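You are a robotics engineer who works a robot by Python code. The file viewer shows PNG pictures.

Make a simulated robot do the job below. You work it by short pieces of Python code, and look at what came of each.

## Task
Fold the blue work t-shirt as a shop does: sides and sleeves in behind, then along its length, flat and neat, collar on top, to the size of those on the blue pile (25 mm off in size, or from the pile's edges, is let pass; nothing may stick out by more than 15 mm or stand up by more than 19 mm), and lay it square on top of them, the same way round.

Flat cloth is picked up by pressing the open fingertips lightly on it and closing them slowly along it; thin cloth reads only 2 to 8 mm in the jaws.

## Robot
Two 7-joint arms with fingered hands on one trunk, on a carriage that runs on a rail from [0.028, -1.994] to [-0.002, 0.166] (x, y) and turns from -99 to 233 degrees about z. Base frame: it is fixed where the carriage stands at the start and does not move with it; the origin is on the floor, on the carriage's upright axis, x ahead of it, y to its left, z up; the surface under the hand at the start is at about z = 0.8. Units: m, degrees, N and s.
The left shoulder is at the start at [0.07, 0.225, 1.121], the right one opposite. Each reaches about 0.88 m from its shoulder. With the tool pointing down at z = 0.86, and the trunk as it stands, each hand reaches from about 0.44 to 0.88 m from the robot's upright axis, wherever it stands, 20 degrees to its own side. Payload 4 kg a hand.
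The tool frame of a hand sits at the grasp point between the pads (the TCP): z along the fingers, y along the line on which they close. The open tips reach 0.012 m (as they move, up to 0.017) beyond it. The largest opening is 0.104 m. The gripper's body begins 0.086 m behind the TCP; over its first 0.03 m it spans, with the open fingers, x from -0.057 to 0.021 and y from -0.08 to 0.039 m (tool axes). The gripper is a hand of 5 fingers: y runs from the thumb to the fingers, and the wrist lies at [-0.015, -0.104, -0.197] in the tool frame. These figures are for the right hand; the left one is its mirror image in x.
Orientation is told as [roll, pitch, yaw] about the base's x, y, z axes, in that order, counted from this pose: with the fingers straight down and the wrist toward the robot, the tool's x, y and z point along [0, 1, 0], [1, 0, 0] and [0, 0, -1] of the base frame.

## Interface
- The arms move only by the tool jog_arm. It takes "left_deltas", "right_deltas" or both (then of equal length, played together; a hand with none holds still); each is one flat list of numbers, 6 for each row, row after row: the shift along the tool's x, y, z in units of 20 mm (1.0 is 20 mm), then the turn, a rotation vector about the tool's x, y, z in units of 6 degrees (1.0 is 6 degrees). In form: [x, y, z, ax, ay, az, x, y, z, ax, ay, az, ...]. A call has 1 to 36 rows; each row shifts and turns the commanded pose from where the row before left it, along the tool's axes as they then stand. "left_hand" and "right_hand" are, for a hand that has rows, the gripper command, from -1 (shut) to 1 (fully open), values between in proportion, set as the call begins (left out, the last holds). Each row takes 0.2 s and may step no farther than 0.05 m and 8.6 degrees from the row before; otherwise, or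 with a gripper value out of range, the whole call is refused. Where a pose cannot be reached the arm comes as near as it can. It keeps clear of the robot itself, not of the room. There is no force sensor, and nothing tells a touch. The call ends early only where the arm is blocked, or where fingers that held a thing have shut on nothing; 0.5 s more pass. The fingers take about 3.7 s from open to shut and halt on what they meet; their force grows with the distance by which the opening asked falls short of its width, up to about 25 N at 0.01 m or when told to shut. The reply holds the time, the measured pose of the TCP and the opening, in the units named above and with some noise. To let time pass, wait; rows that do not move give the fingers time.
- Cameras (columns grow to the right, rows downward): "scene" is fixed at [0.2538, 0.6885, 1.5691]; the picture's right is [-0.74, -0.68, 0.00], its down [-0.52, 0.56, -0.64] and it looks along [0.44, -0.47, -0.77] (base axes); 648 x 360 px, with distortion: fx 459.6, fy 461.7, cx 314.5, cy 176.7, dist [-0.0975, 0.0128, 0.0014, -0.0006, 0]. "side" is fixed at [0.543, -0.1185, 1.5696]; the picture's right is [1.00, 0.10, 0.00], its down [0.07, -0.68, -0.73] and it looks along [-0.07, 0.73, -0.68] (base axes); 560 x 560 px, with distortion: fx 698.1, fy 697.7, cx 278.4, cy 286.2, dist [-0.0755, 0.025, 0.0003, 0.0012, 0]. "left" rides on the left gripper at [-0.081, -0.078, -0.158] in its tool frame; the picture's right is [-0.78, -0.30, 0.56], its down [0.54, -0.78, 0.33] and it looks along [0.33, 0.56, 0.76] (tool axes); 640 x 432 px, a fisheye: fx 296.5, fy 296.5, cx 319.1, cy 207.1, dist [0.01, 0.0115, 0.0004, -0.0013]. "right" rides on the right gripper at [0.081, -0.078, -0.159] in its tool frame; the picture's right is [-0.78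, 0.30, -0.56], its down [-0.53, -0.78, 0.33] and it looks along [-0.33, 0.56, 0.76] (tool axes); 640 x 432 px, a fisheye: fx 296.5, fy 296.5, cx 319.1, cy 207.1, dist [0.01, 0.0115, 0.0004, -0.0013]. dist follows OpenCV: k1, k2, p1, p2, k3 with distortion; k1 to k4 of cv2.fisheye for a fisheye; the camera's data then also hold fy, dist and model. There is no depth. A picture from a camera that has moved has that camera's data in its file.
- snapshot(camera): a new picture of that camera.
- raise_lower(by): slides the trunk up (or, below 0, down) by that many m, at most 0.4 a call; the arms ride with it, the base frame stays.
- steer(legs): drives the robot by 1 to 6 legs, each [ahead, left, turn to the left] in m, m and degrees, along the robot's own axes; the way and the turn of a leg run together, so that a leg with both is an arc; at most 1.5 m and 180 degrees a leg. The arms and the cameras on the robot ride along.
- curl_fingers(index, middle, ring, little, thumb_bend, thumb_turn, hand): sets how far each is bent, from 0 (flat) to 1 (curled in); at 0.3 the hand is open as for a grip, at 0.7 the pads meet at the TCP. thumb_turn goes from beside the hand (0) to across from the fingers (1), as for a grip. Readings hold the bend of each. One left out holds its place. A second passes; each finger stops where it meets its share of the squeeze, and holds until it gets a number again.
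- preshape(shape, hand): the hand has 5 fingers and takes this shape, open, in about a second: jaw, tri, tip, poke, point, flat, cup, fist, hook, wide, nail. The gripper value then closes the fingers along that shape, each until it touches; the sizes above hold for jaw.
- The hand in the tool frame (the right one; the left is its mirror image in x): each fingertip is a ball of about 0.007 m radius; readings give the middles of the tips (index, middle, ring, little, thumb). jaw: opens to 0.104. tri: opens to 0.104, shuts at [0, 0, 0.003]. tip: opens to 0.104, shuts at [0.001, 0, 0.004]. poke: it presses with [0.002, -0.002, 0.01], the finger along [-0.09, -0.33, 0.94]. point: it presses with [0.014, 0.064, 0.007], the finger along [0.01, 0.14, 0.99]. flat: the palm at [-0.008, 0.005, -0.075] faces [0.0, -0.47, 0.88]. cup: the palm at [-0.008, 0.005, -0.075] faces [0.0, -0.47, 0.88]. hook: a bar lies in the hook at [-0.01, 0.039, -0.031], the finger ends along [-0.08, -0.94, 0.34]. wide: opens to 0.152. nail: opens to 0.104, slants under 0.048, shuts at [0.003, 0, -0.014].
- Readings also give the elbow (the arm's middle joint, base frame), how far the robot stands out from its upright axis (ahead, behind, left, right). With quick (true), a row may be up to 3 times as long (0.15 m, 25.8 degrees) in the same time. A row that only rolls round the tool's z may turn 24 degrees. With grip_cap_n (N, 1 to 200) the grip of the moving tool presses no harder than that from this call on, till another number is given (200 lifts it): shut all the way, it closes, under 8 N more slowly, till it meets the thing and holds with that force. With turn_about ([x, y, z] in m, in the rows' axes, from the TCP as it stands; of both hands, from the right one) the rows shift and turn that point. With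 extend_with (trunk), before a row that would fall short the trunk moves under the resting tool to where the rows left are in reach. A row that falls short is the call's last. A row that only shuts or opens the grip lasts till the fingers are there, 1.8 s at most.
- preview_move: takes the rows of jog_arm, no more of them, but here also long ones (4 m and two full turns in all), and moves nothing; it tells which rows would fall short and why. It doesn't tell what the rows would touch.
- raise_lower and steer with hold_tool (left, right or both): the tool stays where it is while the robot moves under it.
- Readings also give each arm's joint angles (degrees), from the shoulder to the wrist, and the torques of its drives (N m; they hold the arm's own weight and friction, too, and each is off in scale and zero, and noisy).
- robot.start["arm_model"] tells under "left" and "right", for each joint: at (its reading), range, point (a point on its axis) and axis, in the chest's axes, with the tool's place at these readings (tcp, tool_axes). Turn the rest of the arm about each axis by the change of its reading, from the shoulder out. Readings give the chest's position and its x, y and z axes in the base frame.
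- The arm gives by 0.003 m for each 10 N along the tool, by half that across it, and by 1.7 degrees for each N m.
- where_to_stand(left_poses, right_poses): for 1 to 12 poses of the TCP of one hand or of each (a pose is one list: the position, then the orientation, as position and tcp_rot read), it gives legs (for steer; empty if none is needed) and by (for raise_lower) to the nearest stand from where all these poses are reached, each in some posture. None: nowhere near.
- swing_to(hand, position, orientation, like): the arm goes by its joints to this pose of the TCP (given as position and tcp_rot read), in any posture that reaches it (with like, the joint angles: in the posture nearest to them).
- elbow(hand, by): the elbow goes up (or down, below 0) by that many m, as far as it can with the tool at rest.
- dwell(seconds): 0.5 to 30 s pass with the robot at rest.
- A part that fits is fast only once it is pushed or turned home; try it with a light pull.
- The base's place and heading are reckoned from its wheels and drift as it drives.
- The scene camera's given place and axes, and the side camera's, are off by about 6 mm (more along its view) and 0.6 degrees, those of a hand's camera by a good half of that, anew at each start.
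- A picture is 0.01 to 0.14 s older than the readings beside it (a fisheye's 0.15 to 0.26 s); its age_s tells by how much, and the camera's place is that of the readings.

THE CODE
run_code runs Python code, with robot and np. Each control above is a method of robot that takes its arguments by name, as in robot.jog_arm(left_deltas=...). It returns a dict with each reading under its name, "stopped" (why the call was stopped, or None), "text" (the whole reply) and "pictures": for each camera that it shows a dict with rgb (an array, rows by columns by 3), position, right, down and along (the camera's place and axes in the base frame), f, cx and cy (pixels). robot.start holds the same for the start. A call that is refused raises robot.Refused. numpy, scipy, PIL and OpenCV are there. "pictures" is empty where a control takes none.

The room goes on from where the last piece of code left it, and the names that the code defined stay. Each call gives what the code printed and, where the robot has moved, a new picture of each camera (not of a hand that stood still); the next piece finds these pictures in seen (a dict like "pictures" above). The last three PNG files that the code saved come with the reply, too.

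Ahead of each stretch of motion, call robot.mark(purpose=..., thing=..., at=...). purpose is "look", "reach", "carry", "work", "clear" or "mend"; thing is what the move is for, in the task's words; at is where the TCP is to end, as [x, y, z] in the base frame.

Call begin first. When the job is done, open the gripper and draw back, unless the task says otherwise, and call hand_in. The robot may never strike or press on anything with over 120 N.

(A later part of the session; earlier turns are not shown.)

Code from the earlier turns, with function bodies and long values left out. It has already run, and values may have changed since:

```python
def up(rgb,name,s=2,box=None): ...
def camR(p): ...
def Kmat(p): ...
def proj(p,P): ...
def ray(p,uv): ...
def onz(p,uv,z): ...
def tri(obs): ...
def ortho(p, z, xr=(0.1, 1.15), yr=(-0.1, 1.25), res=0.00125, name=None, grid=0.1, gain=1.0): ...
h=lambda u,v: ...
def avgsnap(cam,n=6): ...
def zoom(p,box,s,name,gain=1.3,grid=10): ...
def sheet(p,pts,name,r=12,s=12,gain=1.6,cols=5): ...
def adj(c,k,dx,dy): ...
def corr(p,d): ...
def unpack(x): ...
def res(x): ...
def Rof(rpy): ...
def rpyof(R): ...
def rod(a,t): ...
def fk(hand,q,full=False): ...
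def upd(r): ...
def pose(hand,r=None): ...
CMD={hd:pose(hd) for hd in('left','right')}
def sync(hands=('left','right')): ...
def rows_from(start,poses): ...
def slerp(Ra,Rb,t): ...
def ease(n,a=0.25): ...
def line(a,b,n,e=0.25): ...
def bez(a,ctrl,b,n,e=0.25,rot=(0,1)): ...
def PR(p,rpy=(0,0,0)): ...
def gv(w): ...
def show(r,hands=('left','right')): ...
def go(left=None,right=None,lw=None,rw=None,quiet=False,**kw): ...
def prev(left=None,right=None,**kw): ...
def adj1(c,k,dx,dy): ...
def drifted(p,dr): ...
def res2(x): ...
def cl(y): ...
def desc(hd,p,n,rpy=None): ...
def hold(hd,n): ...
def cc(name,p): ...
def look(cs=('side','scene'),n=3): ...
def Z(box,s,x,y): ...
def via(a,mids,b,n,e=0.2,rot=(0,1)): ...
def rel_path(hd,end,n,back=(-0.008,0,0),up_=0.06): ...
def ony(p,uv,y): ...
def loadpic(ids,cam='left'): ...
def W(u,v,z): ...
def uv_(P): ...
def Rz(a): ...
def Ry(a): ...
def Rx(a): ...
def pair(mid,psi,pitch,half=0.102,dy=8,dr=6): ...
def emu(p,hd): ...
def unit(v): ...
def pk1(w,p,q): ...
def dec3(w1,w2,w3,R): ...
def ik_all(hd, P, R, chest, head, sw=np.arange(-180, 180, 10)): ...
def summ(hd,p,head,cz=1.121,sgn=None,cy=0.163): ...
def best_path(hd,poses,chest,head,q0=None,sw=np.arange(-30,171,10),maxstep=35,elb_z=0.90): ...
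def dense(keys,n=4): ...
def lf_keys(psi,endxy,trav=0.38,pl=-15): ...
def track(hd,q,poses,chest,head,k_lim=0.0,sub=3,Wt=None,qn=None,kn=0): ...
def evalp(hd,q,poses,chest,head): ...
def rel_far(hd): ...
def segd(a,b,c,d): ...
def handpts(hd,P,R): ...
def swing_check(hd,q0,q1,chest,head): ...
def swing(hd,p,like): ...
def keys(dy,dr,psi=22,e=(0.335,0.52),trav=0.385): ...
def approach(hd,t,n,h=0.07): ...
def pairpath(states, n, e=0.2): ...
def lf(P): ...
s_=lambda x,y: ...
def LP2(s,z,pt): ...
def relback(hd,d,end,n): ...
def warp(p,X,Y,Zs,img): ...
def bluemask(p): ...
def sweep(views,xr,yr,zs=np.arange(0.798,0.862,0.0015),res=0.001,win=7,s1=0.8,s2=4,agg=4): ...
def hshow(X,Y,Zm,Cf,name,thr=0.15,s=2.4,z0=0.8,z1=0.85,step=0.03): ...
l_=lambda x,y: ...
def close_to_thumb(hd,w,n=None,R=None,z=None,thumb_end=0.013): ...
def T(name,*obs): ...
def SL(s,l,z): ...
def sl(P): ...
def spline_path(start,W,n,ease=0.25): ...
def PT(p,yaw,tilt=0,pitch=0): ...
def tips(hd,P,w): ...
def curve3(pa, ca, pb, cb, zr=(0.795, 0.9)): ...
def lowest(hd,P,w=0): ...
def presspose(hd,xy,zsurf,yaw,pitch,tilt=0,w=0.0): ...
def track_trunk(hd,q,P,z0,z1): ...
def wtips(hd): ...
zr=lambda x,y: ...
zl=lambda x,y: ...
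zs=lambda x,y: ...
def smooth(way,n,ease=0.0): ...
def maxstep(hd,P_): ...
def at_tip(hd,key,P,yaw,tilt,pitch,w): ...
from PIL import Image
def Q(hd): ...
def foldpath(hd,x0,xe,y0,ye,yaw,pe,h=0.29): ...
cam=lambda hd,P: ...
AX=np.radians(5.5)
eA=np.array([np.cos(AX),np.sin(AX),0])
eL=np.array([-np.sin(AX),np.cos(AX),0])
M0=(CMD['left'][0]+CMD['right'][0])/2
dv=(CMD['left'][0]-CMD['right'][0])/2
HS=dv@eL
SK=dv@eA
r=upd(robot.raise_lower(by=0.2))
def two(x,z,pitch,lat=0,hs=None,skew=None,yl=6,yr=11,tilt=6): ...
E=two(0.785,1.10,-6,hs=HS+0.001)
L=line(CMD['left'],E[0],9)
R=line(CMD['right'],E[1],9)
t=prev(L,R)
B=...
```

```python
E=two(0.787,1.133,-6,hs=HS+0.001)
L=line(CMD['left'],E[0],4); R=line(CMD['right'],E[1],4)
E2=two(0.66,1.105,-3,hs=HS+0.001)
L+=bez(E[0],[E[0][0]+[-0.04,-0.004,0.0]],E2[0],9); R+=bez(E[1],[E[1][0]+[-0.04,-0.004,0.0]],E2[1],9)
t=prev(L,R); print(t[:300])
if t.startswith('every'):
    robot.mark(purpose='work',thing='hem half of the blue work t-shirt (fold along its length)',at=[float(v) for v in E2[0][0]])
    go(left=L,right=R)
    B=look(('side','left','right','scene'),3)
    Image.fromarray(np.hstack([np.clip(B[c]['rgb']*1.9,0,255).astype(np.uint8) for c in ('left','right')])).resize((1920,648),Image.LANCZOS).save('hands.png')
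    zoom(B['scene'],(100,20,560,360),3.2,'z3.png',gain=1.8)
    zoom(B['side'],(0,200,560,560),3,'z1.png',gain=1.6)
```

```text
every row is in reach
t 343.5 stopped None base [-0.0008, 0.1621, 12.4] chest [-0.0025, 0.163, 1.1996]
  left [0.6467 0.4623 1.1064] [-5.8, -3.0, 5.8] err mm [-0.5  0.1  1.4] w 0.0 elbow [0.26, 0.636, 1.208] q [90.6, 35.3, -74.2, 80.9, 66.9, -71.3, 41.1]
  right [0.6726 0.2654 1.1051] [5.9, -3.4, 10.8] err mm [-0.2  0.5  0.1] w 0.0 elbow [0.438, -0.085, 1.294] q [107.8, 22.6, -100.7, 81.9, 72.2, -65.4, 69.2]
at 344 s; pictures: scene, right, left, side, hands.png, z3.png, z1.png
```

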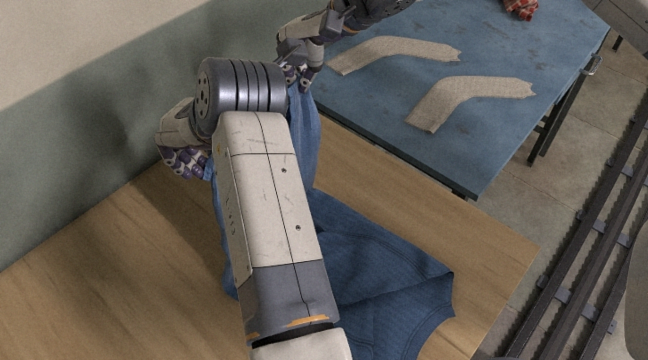

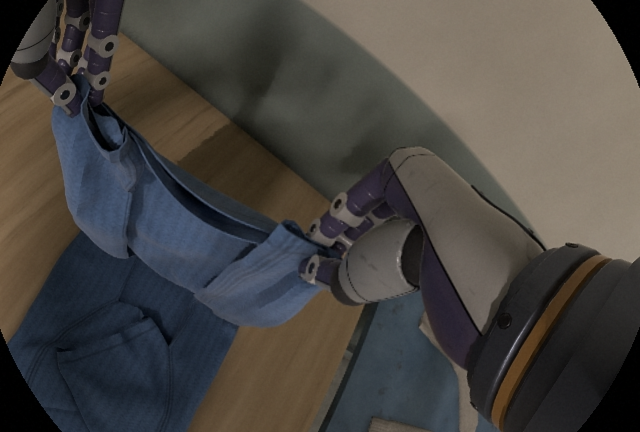

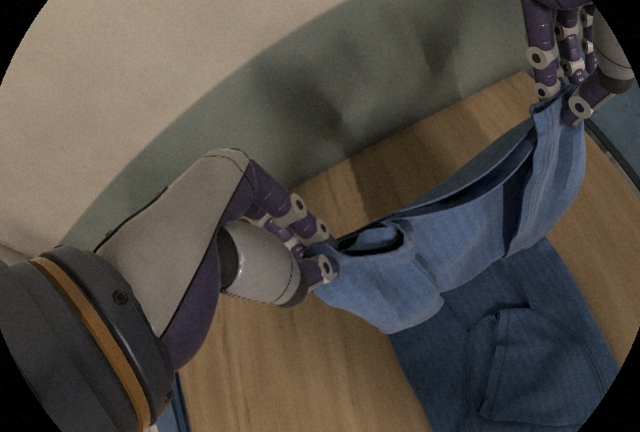

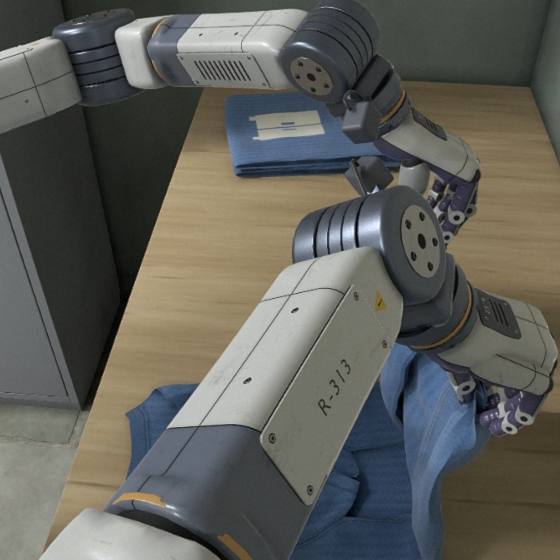

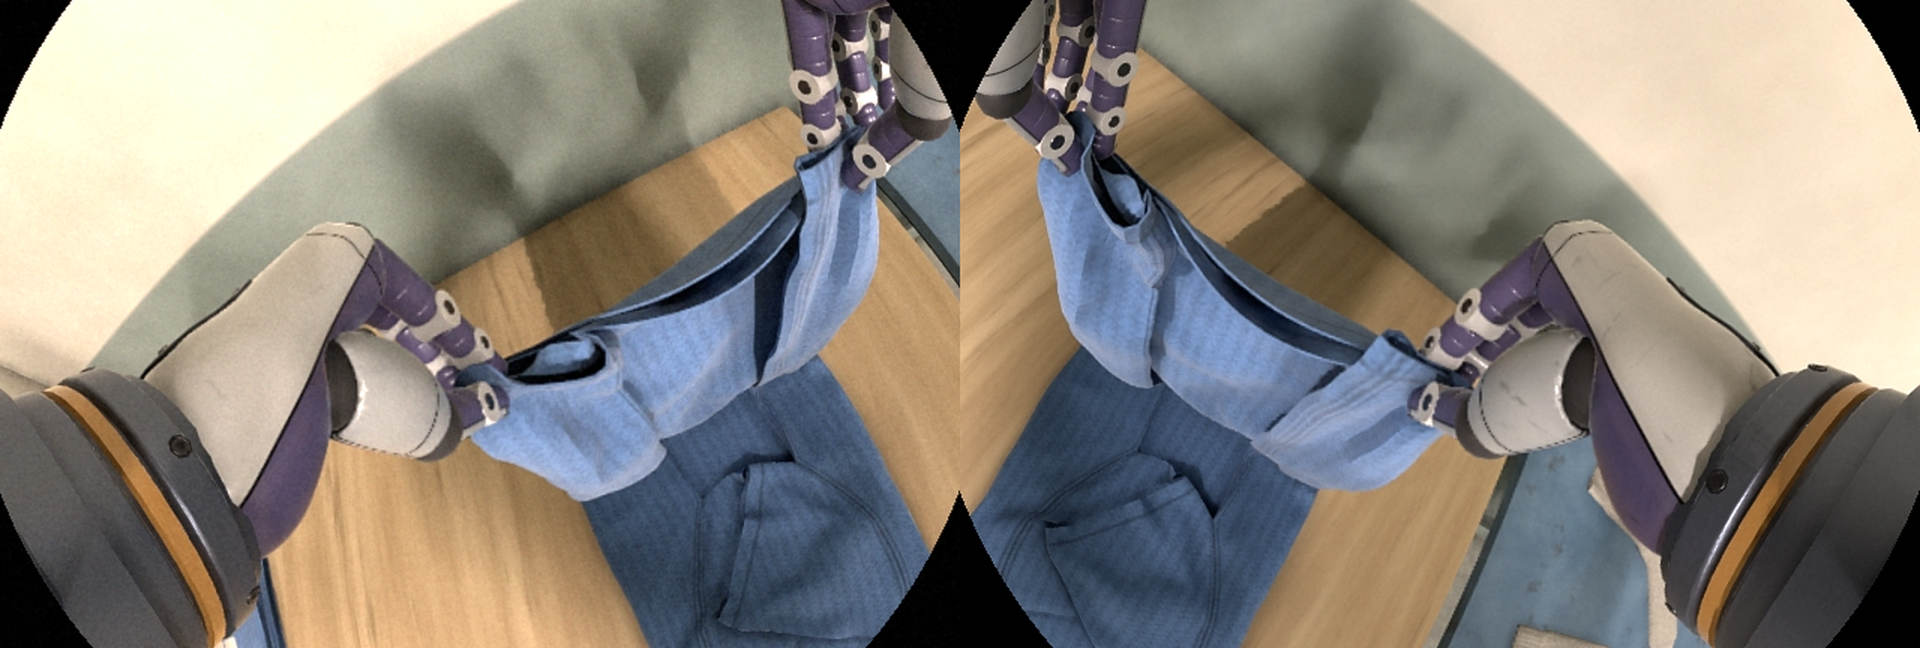

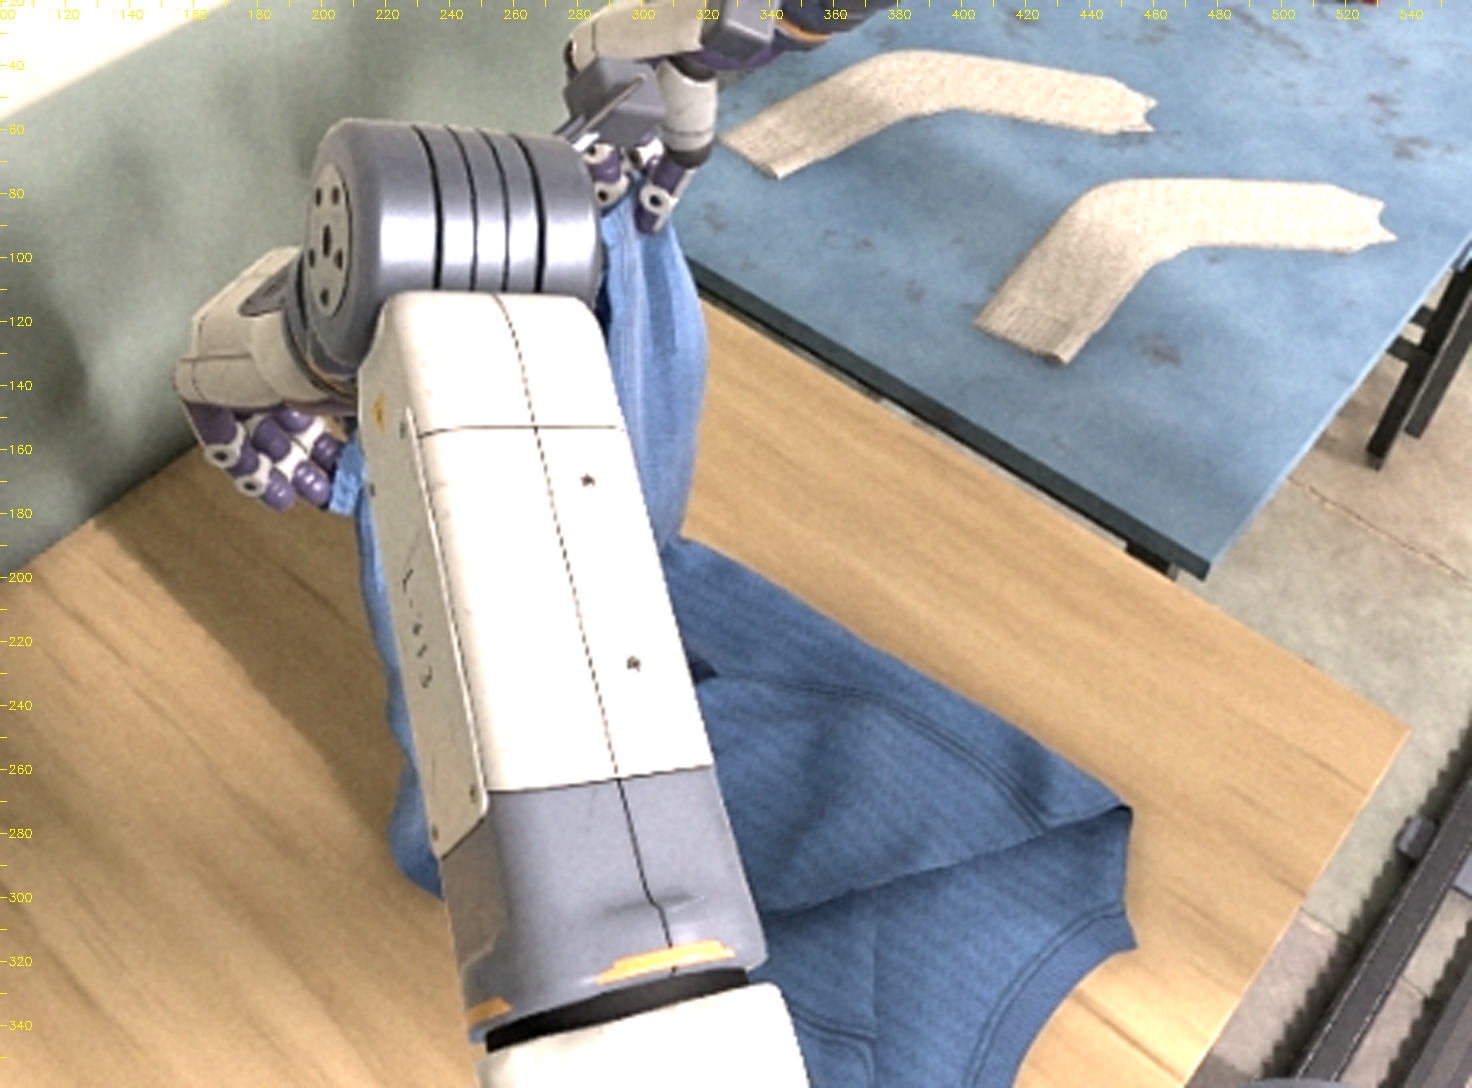

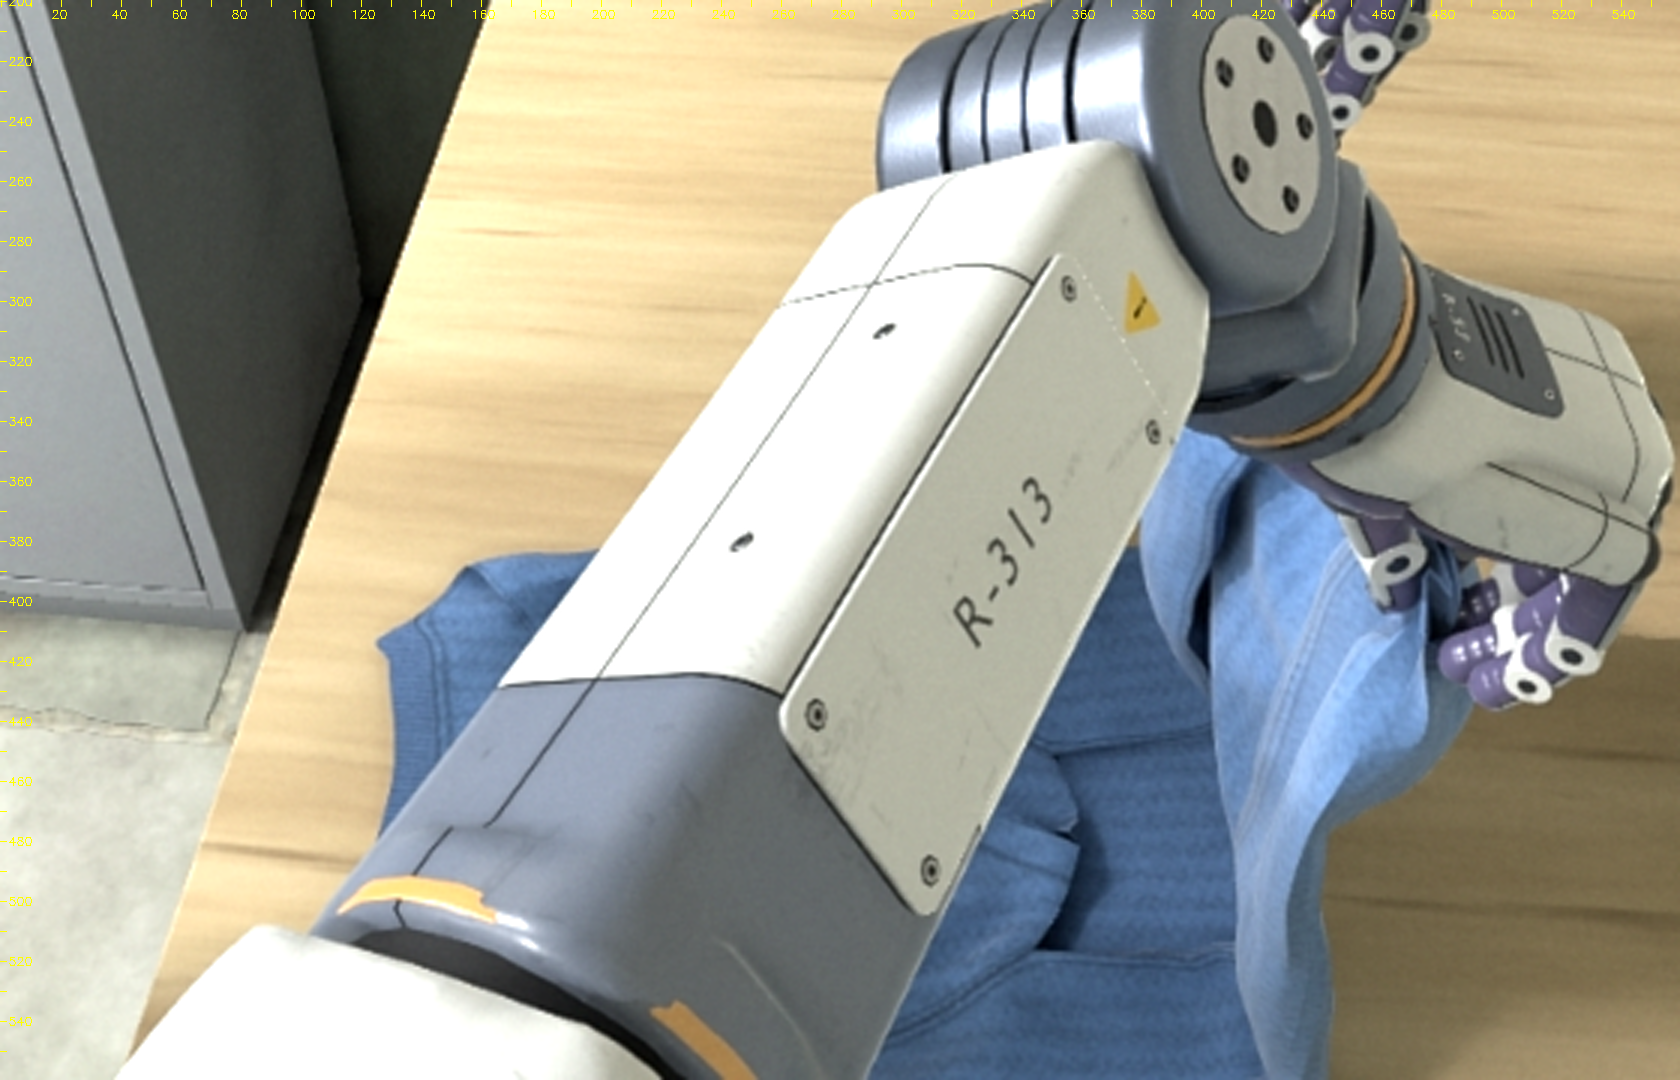

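```python
RS=onz(B['scene'],(452,272),0.81)[0]; LS=onz(B['side'],(155,389),0.81)[0]; LC=onz(B['side'],(125,413),0.803)[0]; RC=onz(B['scene'],(454,316),0.803)[0]
print(RS,LS,RC,LC)
print('right edge',[onz(B['scene'],p,0.808)[0].round(3).tolist() for p in [(312,187),(350,208),(400,237),(440,264)]])
print('left edge',[onz(B['scene'],p,0.808)[0].round(3).tolist() for p in [(222,288),(236,300)]],[onz(B['side'],p,0.812)[0].round(3).tolist() for p in [(180,384),(376,382)]])
i1=ortho(B['left'],0.81,(0.3,0.75),(0.14,0.56),0.0007,None,grid=0.02,gain=2.2); i2=ortho(B['right'],0.81,(0.3,0.75),(0.14,0.56),0.0007,None,grid=0.02,gain=2.2)
Image.fromarray(np.hstack([i1,i2])).save('o2.png')
```

```text
[0.34703465 0.20743388 0.81      ] [0.31974753 0.46525653 0.81      ] [0.29819941 0.27582636 0.803     ] [0.28671969 0.425968   0.803     ]
right edge [[0.68, 0.232, 0.808], [0.584, 0.22, 0.808], [0.466, 0.209, 0.808], [0.374, 0.207, 0.808]]
left edge [[0.642, 0.517, 0.808], [0.606, 0.515, 0.808]] [[0.353, 0.476, 0.812], [0.621, 0.508, 0.812]]
at 344 s; pictures: o2.png
```

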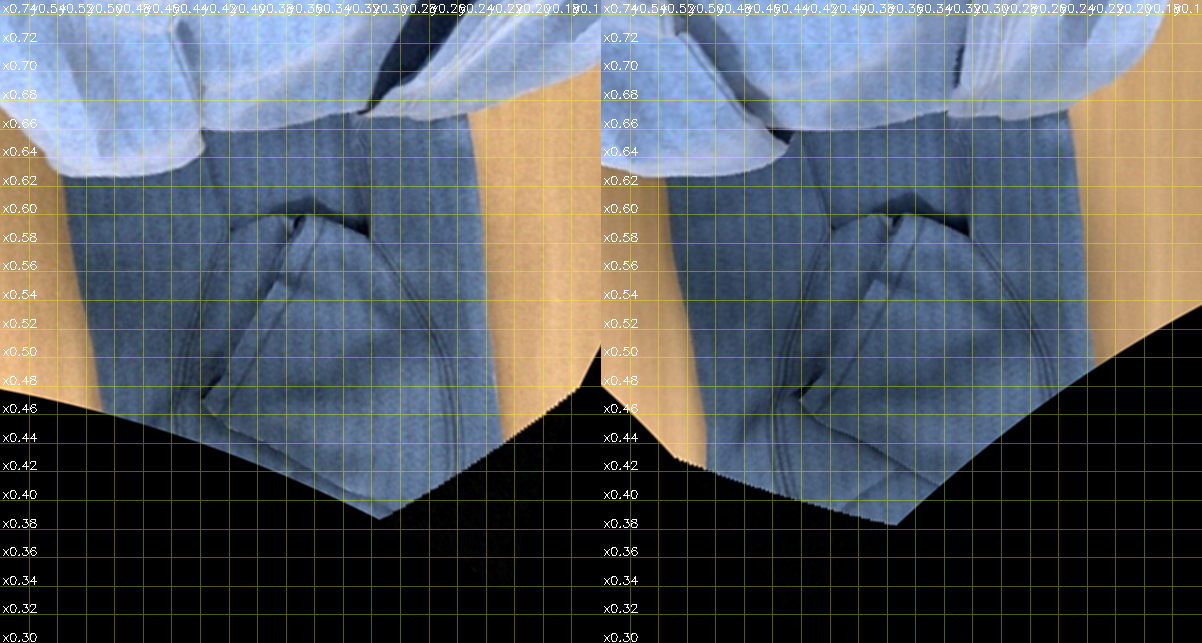

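```python
hs=HS+0.001
way=[(CMD['left'],CMD['right']),two(0.598,1.083,-5,lat=0.005,hs=hs),two(0.531,1.04,-8,lat=0.009,hs=hs),two(0.467,0.99,-11,lat=0.011,hs=hs),two(0.419,0.94,-13,lat=0.011,hs=hs),two(0.383,0.89,-14,lat=0.011,hs=hs)]
L=smooth([w_[0] for w_ in way],22,0.5); R=smooth([w_[1] for w_ in way],22,0.5)
E=two(0.358,0.83,-15,lat=0.011,hs=hs)
t=prev(L+line(L[-1],E[0],3),R+line(R[-1],E[1],3)); print(t[:400],maxstep('left',L),maxstep('right',R))
if t.startswith('every'):
    robot.mark(purpose='work',thing='hem half of the blue work t-shirt (fold along its length)',at=[float(v) for v in E[0][0]])
    go(left=L,right=R)
    B=look(('side','left','right','scene'),3)
    Image.fromarray(np.hstack([np.clip(B[c]['rgb']*1.9,0,255).astype(np.uint8) for c in ('left','right')])).resize((1920,648),Image.LANCZOS).save('hands.png')
    zoom(B['scene'],(180,120,560,360),4,'z3.png',gain=1.8)
    zoom(B['side'],(60,280,500,560),3.5,'z1.png',gain=1.6)
```

```text
every row is in reach (np.float64(0.028228320906490106), np.float64(1.0181116497024205)) (np.float64(0.028228320906490106), np.float64(1.0181116497024199))
t 348.8 stopped None base [-0.0008, 0.1621, 12.4] chest [-0.0025, 0.1629, 1.1978]
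  left [0.3687 0.4468 0.8914] [-5.9, -13.9, 6.1] err mm [-0.4  0.3  1.4] w 0.0 elbow [0.048, 0.729, 1.126] q [54.5, 71.9, -88.5, 141.7, 6.2, -60.3, 86.8]
  right [0.3944 0.2496 0.8893] [5.9, -14.1, 11.0] err mm [-0.3  0.5 -0.7] w 0.0 elbow [0.454, -0.028, 1.183] q [89.3, 13.0, -121.9, 132.1, 23.5, -96.6, 133.4]
at 349 s; pictures: scene, right, left, side, hands.png, z3.png, z1.png
```

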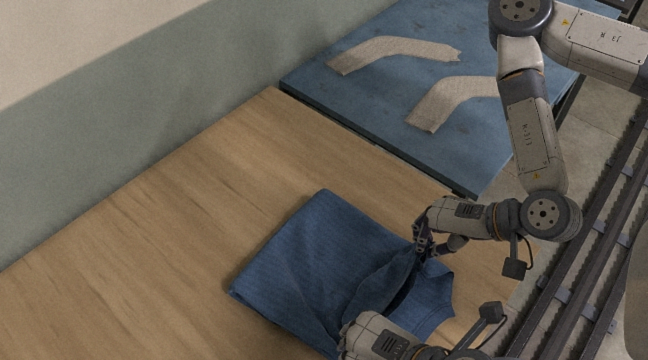

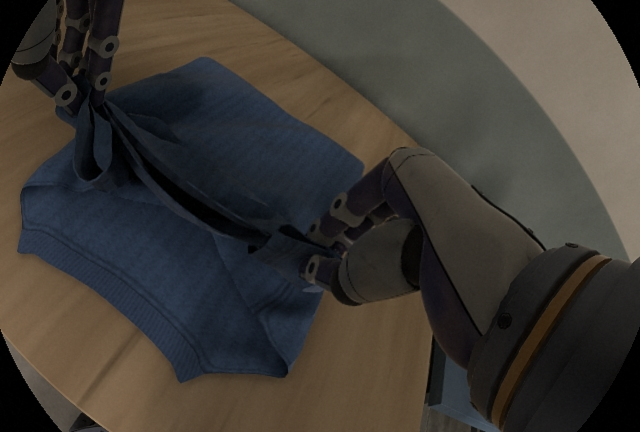

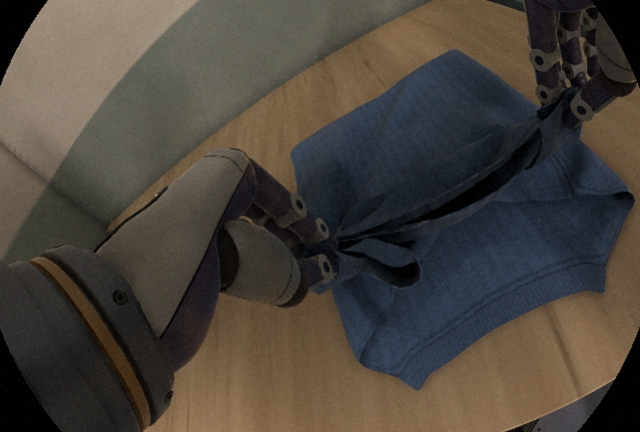

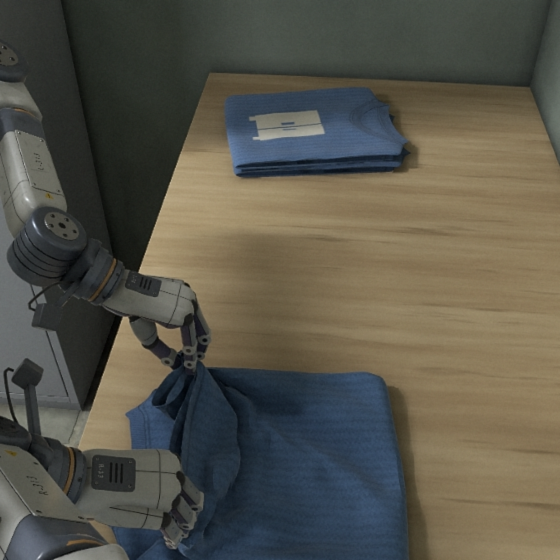

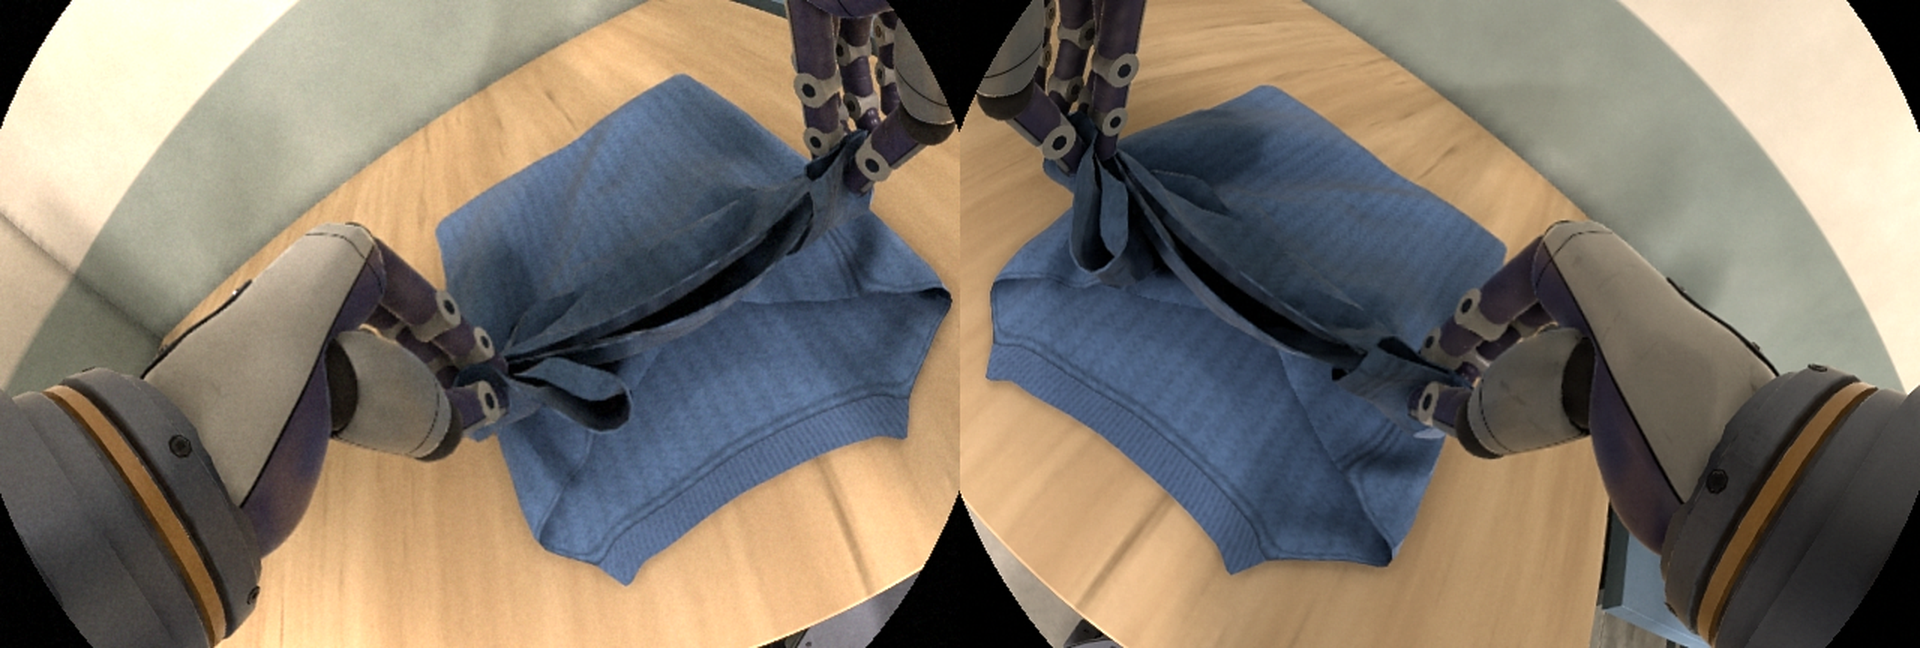

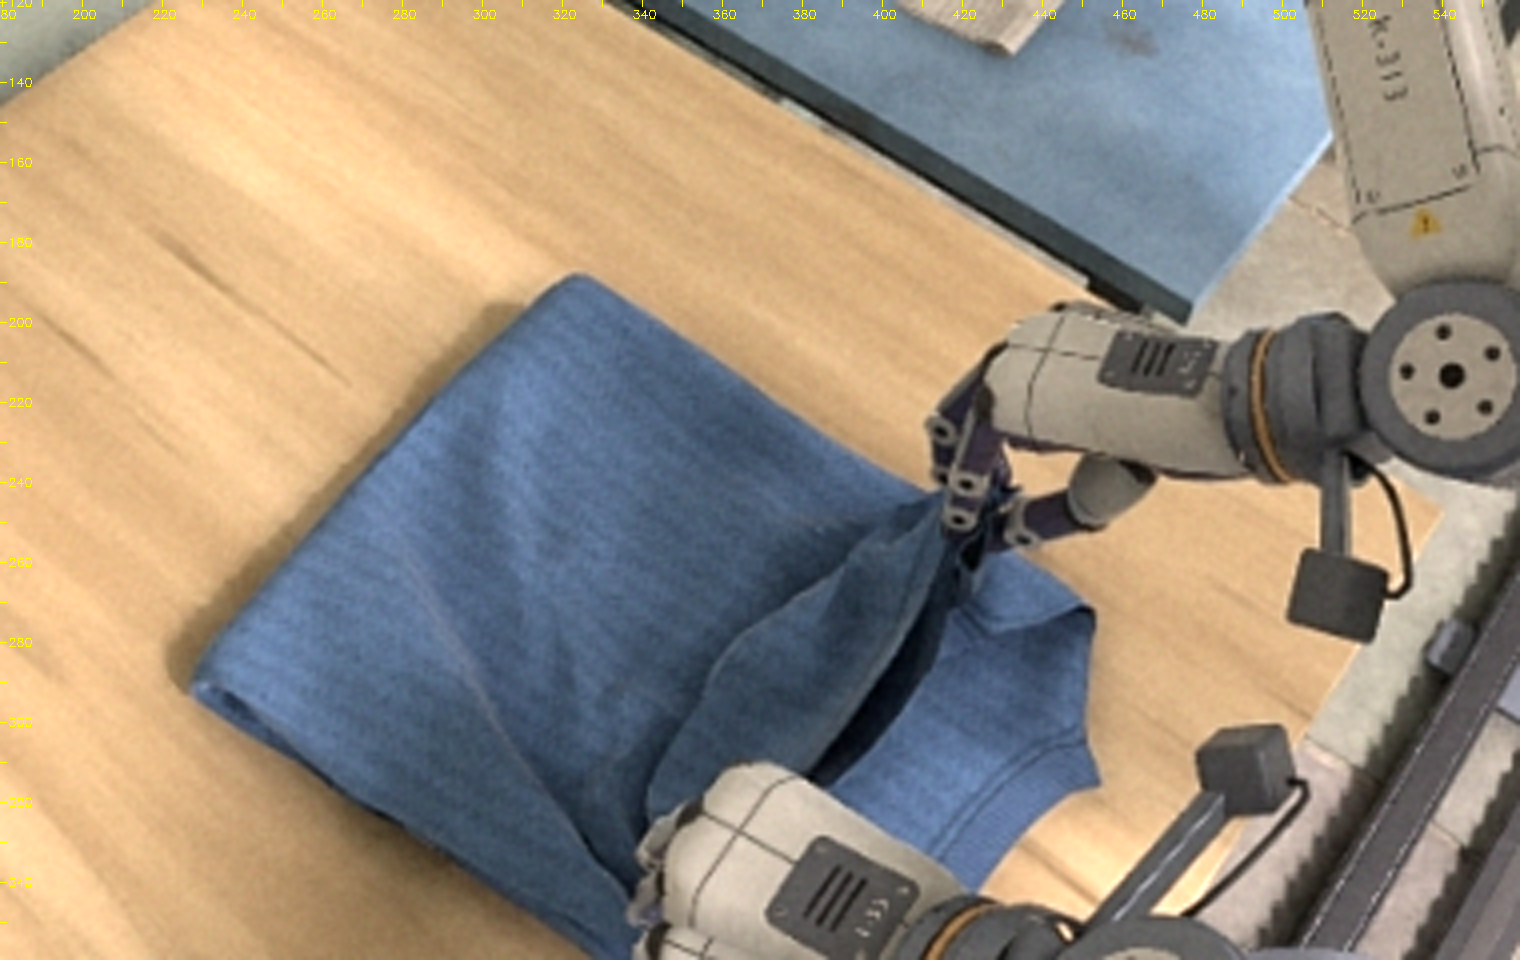

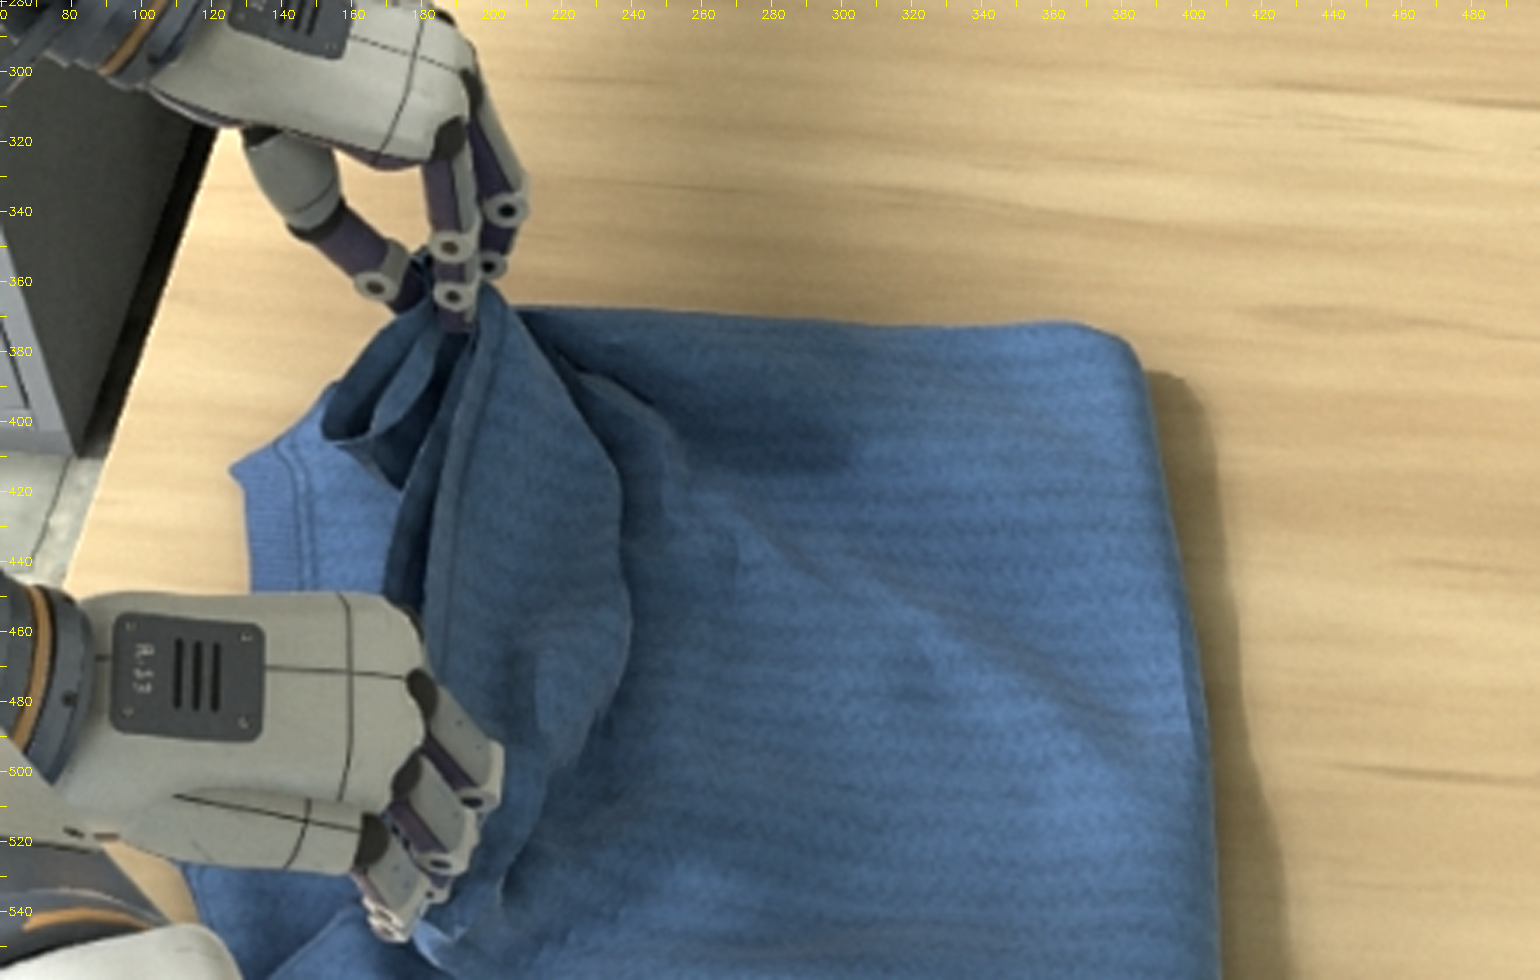

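```python
T('fold R corner',('scene',(324,188)),('left',(455,50)))
T('fold L corner',('scene',(229,291)),('side',(380,378)))
T('fold L corner',('right',(204,57)),('side',(375,374)))
i1=ortho(B['scene'],0.82,(0.25,0.72),(0.14,0.58),0.0007,None,grid=0.02,gain=1.7); i2=ortho(B['side'],0.82,(0.25,0.72),(0.14,0.58),0.0007,None,grid=0.02,gain=1.6)
Image.fromarray(np.hstack([i1,i2])).save('o2.png')
X,Y,Zm,Cf=sweep([B['left'],B['right'],B['side'],B['scene']],(0.28,0.69),(0.18,0.55),zs=np.arange(0.798,0.90,0.0015),res=0.0012)
hshow(X,Y,Zm,Cf,'h.png',s=3.2,z0=0.8,z1=0.87,step=0.02)
```

```text
fold R corner (array([0.64743491, 0.23076967, 0.82995922]), [0.0003, 0.0003])
fold L corner (array([0.62560471, 0.51343619, 0.81461788]), [0.0006, 0.0006])
fold L corner (array([0.61791261, 0.51163328, 0.82754449]), [0.0017, 0.0017])
at 349 s; pictures: o2.png, h.png
```

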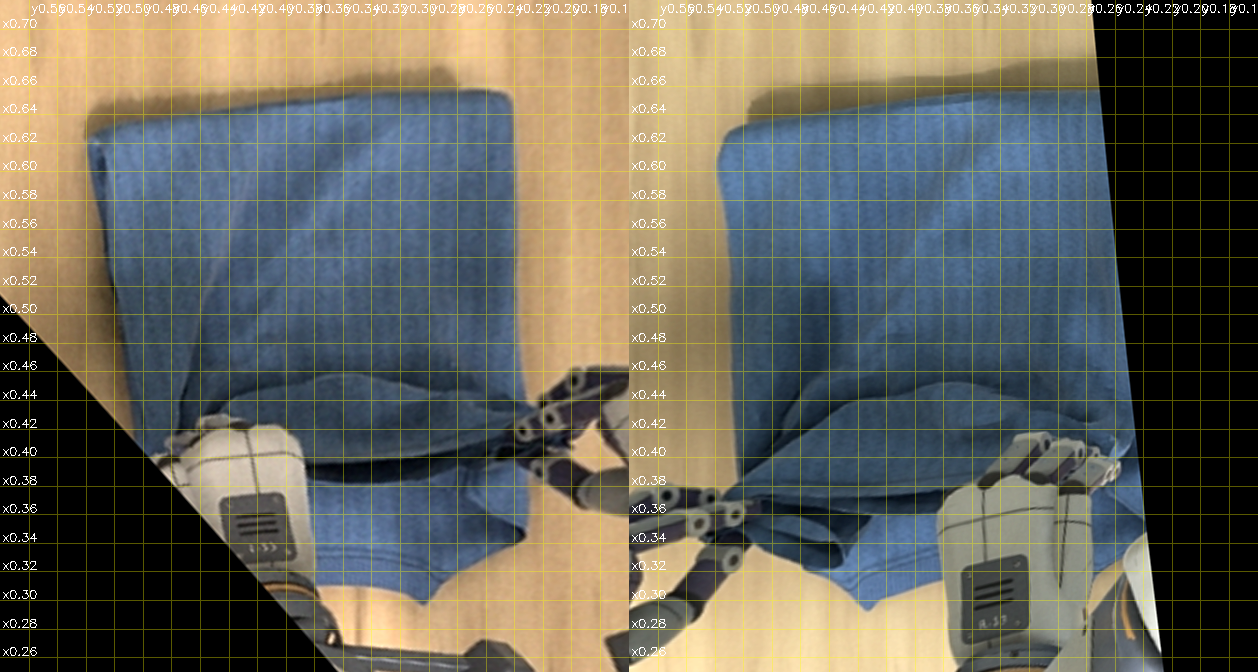

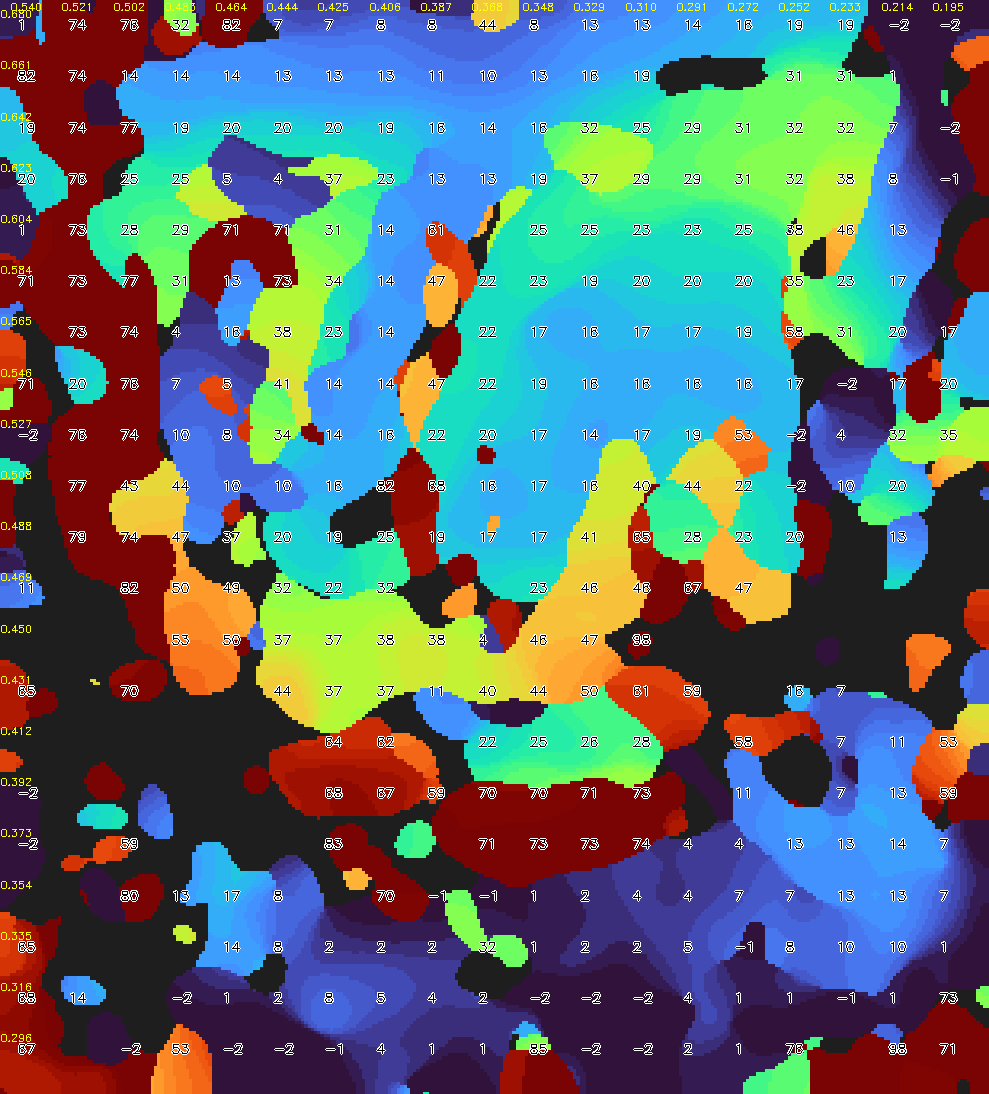

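```python
E=two(0.365,0.829,-15,lat=0.010,hs=HS+0.004,skew=0.0)
L=bez(CMD['left'],[E[0][0]+[0.002,0,0.025]],E[0],7); R=bez(CMD['right'],[E[1][0]+[0.002,0,0.025]],E[1],7)
t=prev(L,R); print(t[:400])
if t.startswith('every'):
    go(left=L,right=R)
    B=look(('side','left','right','scene'),3)
    Image.fromarray(np.hstack([np.clip(B[c]['rgb']*2.2,0,255).astype(np.uint8) for c in ('left','right')])).resize((1920,648),Image.LANCZOS).save('hands.png')
    zoom(B['scene'],(200,160,500,360),5,'z3.png',gain=1.9)
    zoom(B['side'],(80,320,440,560),4.2,'z1.png',gain=1.7)
```

```text
every row is in reach
t 351.0 stopped None base [-0.0008, 0.1621, 12.4] chest [-0.003, 0.1629, 1.199]
  left [0.3537 0.4472 0.8305] [-5.6, -15.0, 5.9] err mm [-0.5  0.2  1.5] w 0.0 elbow [0.043, 0.723, 1.1019] q [44.9, 69.8, -92.1, 136.1, -10.5, -57.1, 94.3]
  right [0.3739 0.244  0.8285] [6.0, -15.2, 11.0] err mm [ 0.   0.9 -0.5] w 0.0 elbow [0.442, -0.032, 1.106] q [75.9, 13.1, -125.1, 127.6, 10.0, -100.4, 131.9]
at 352 s; pictures: scene, right, left, side, hands.png, z3.png, z1.png
```

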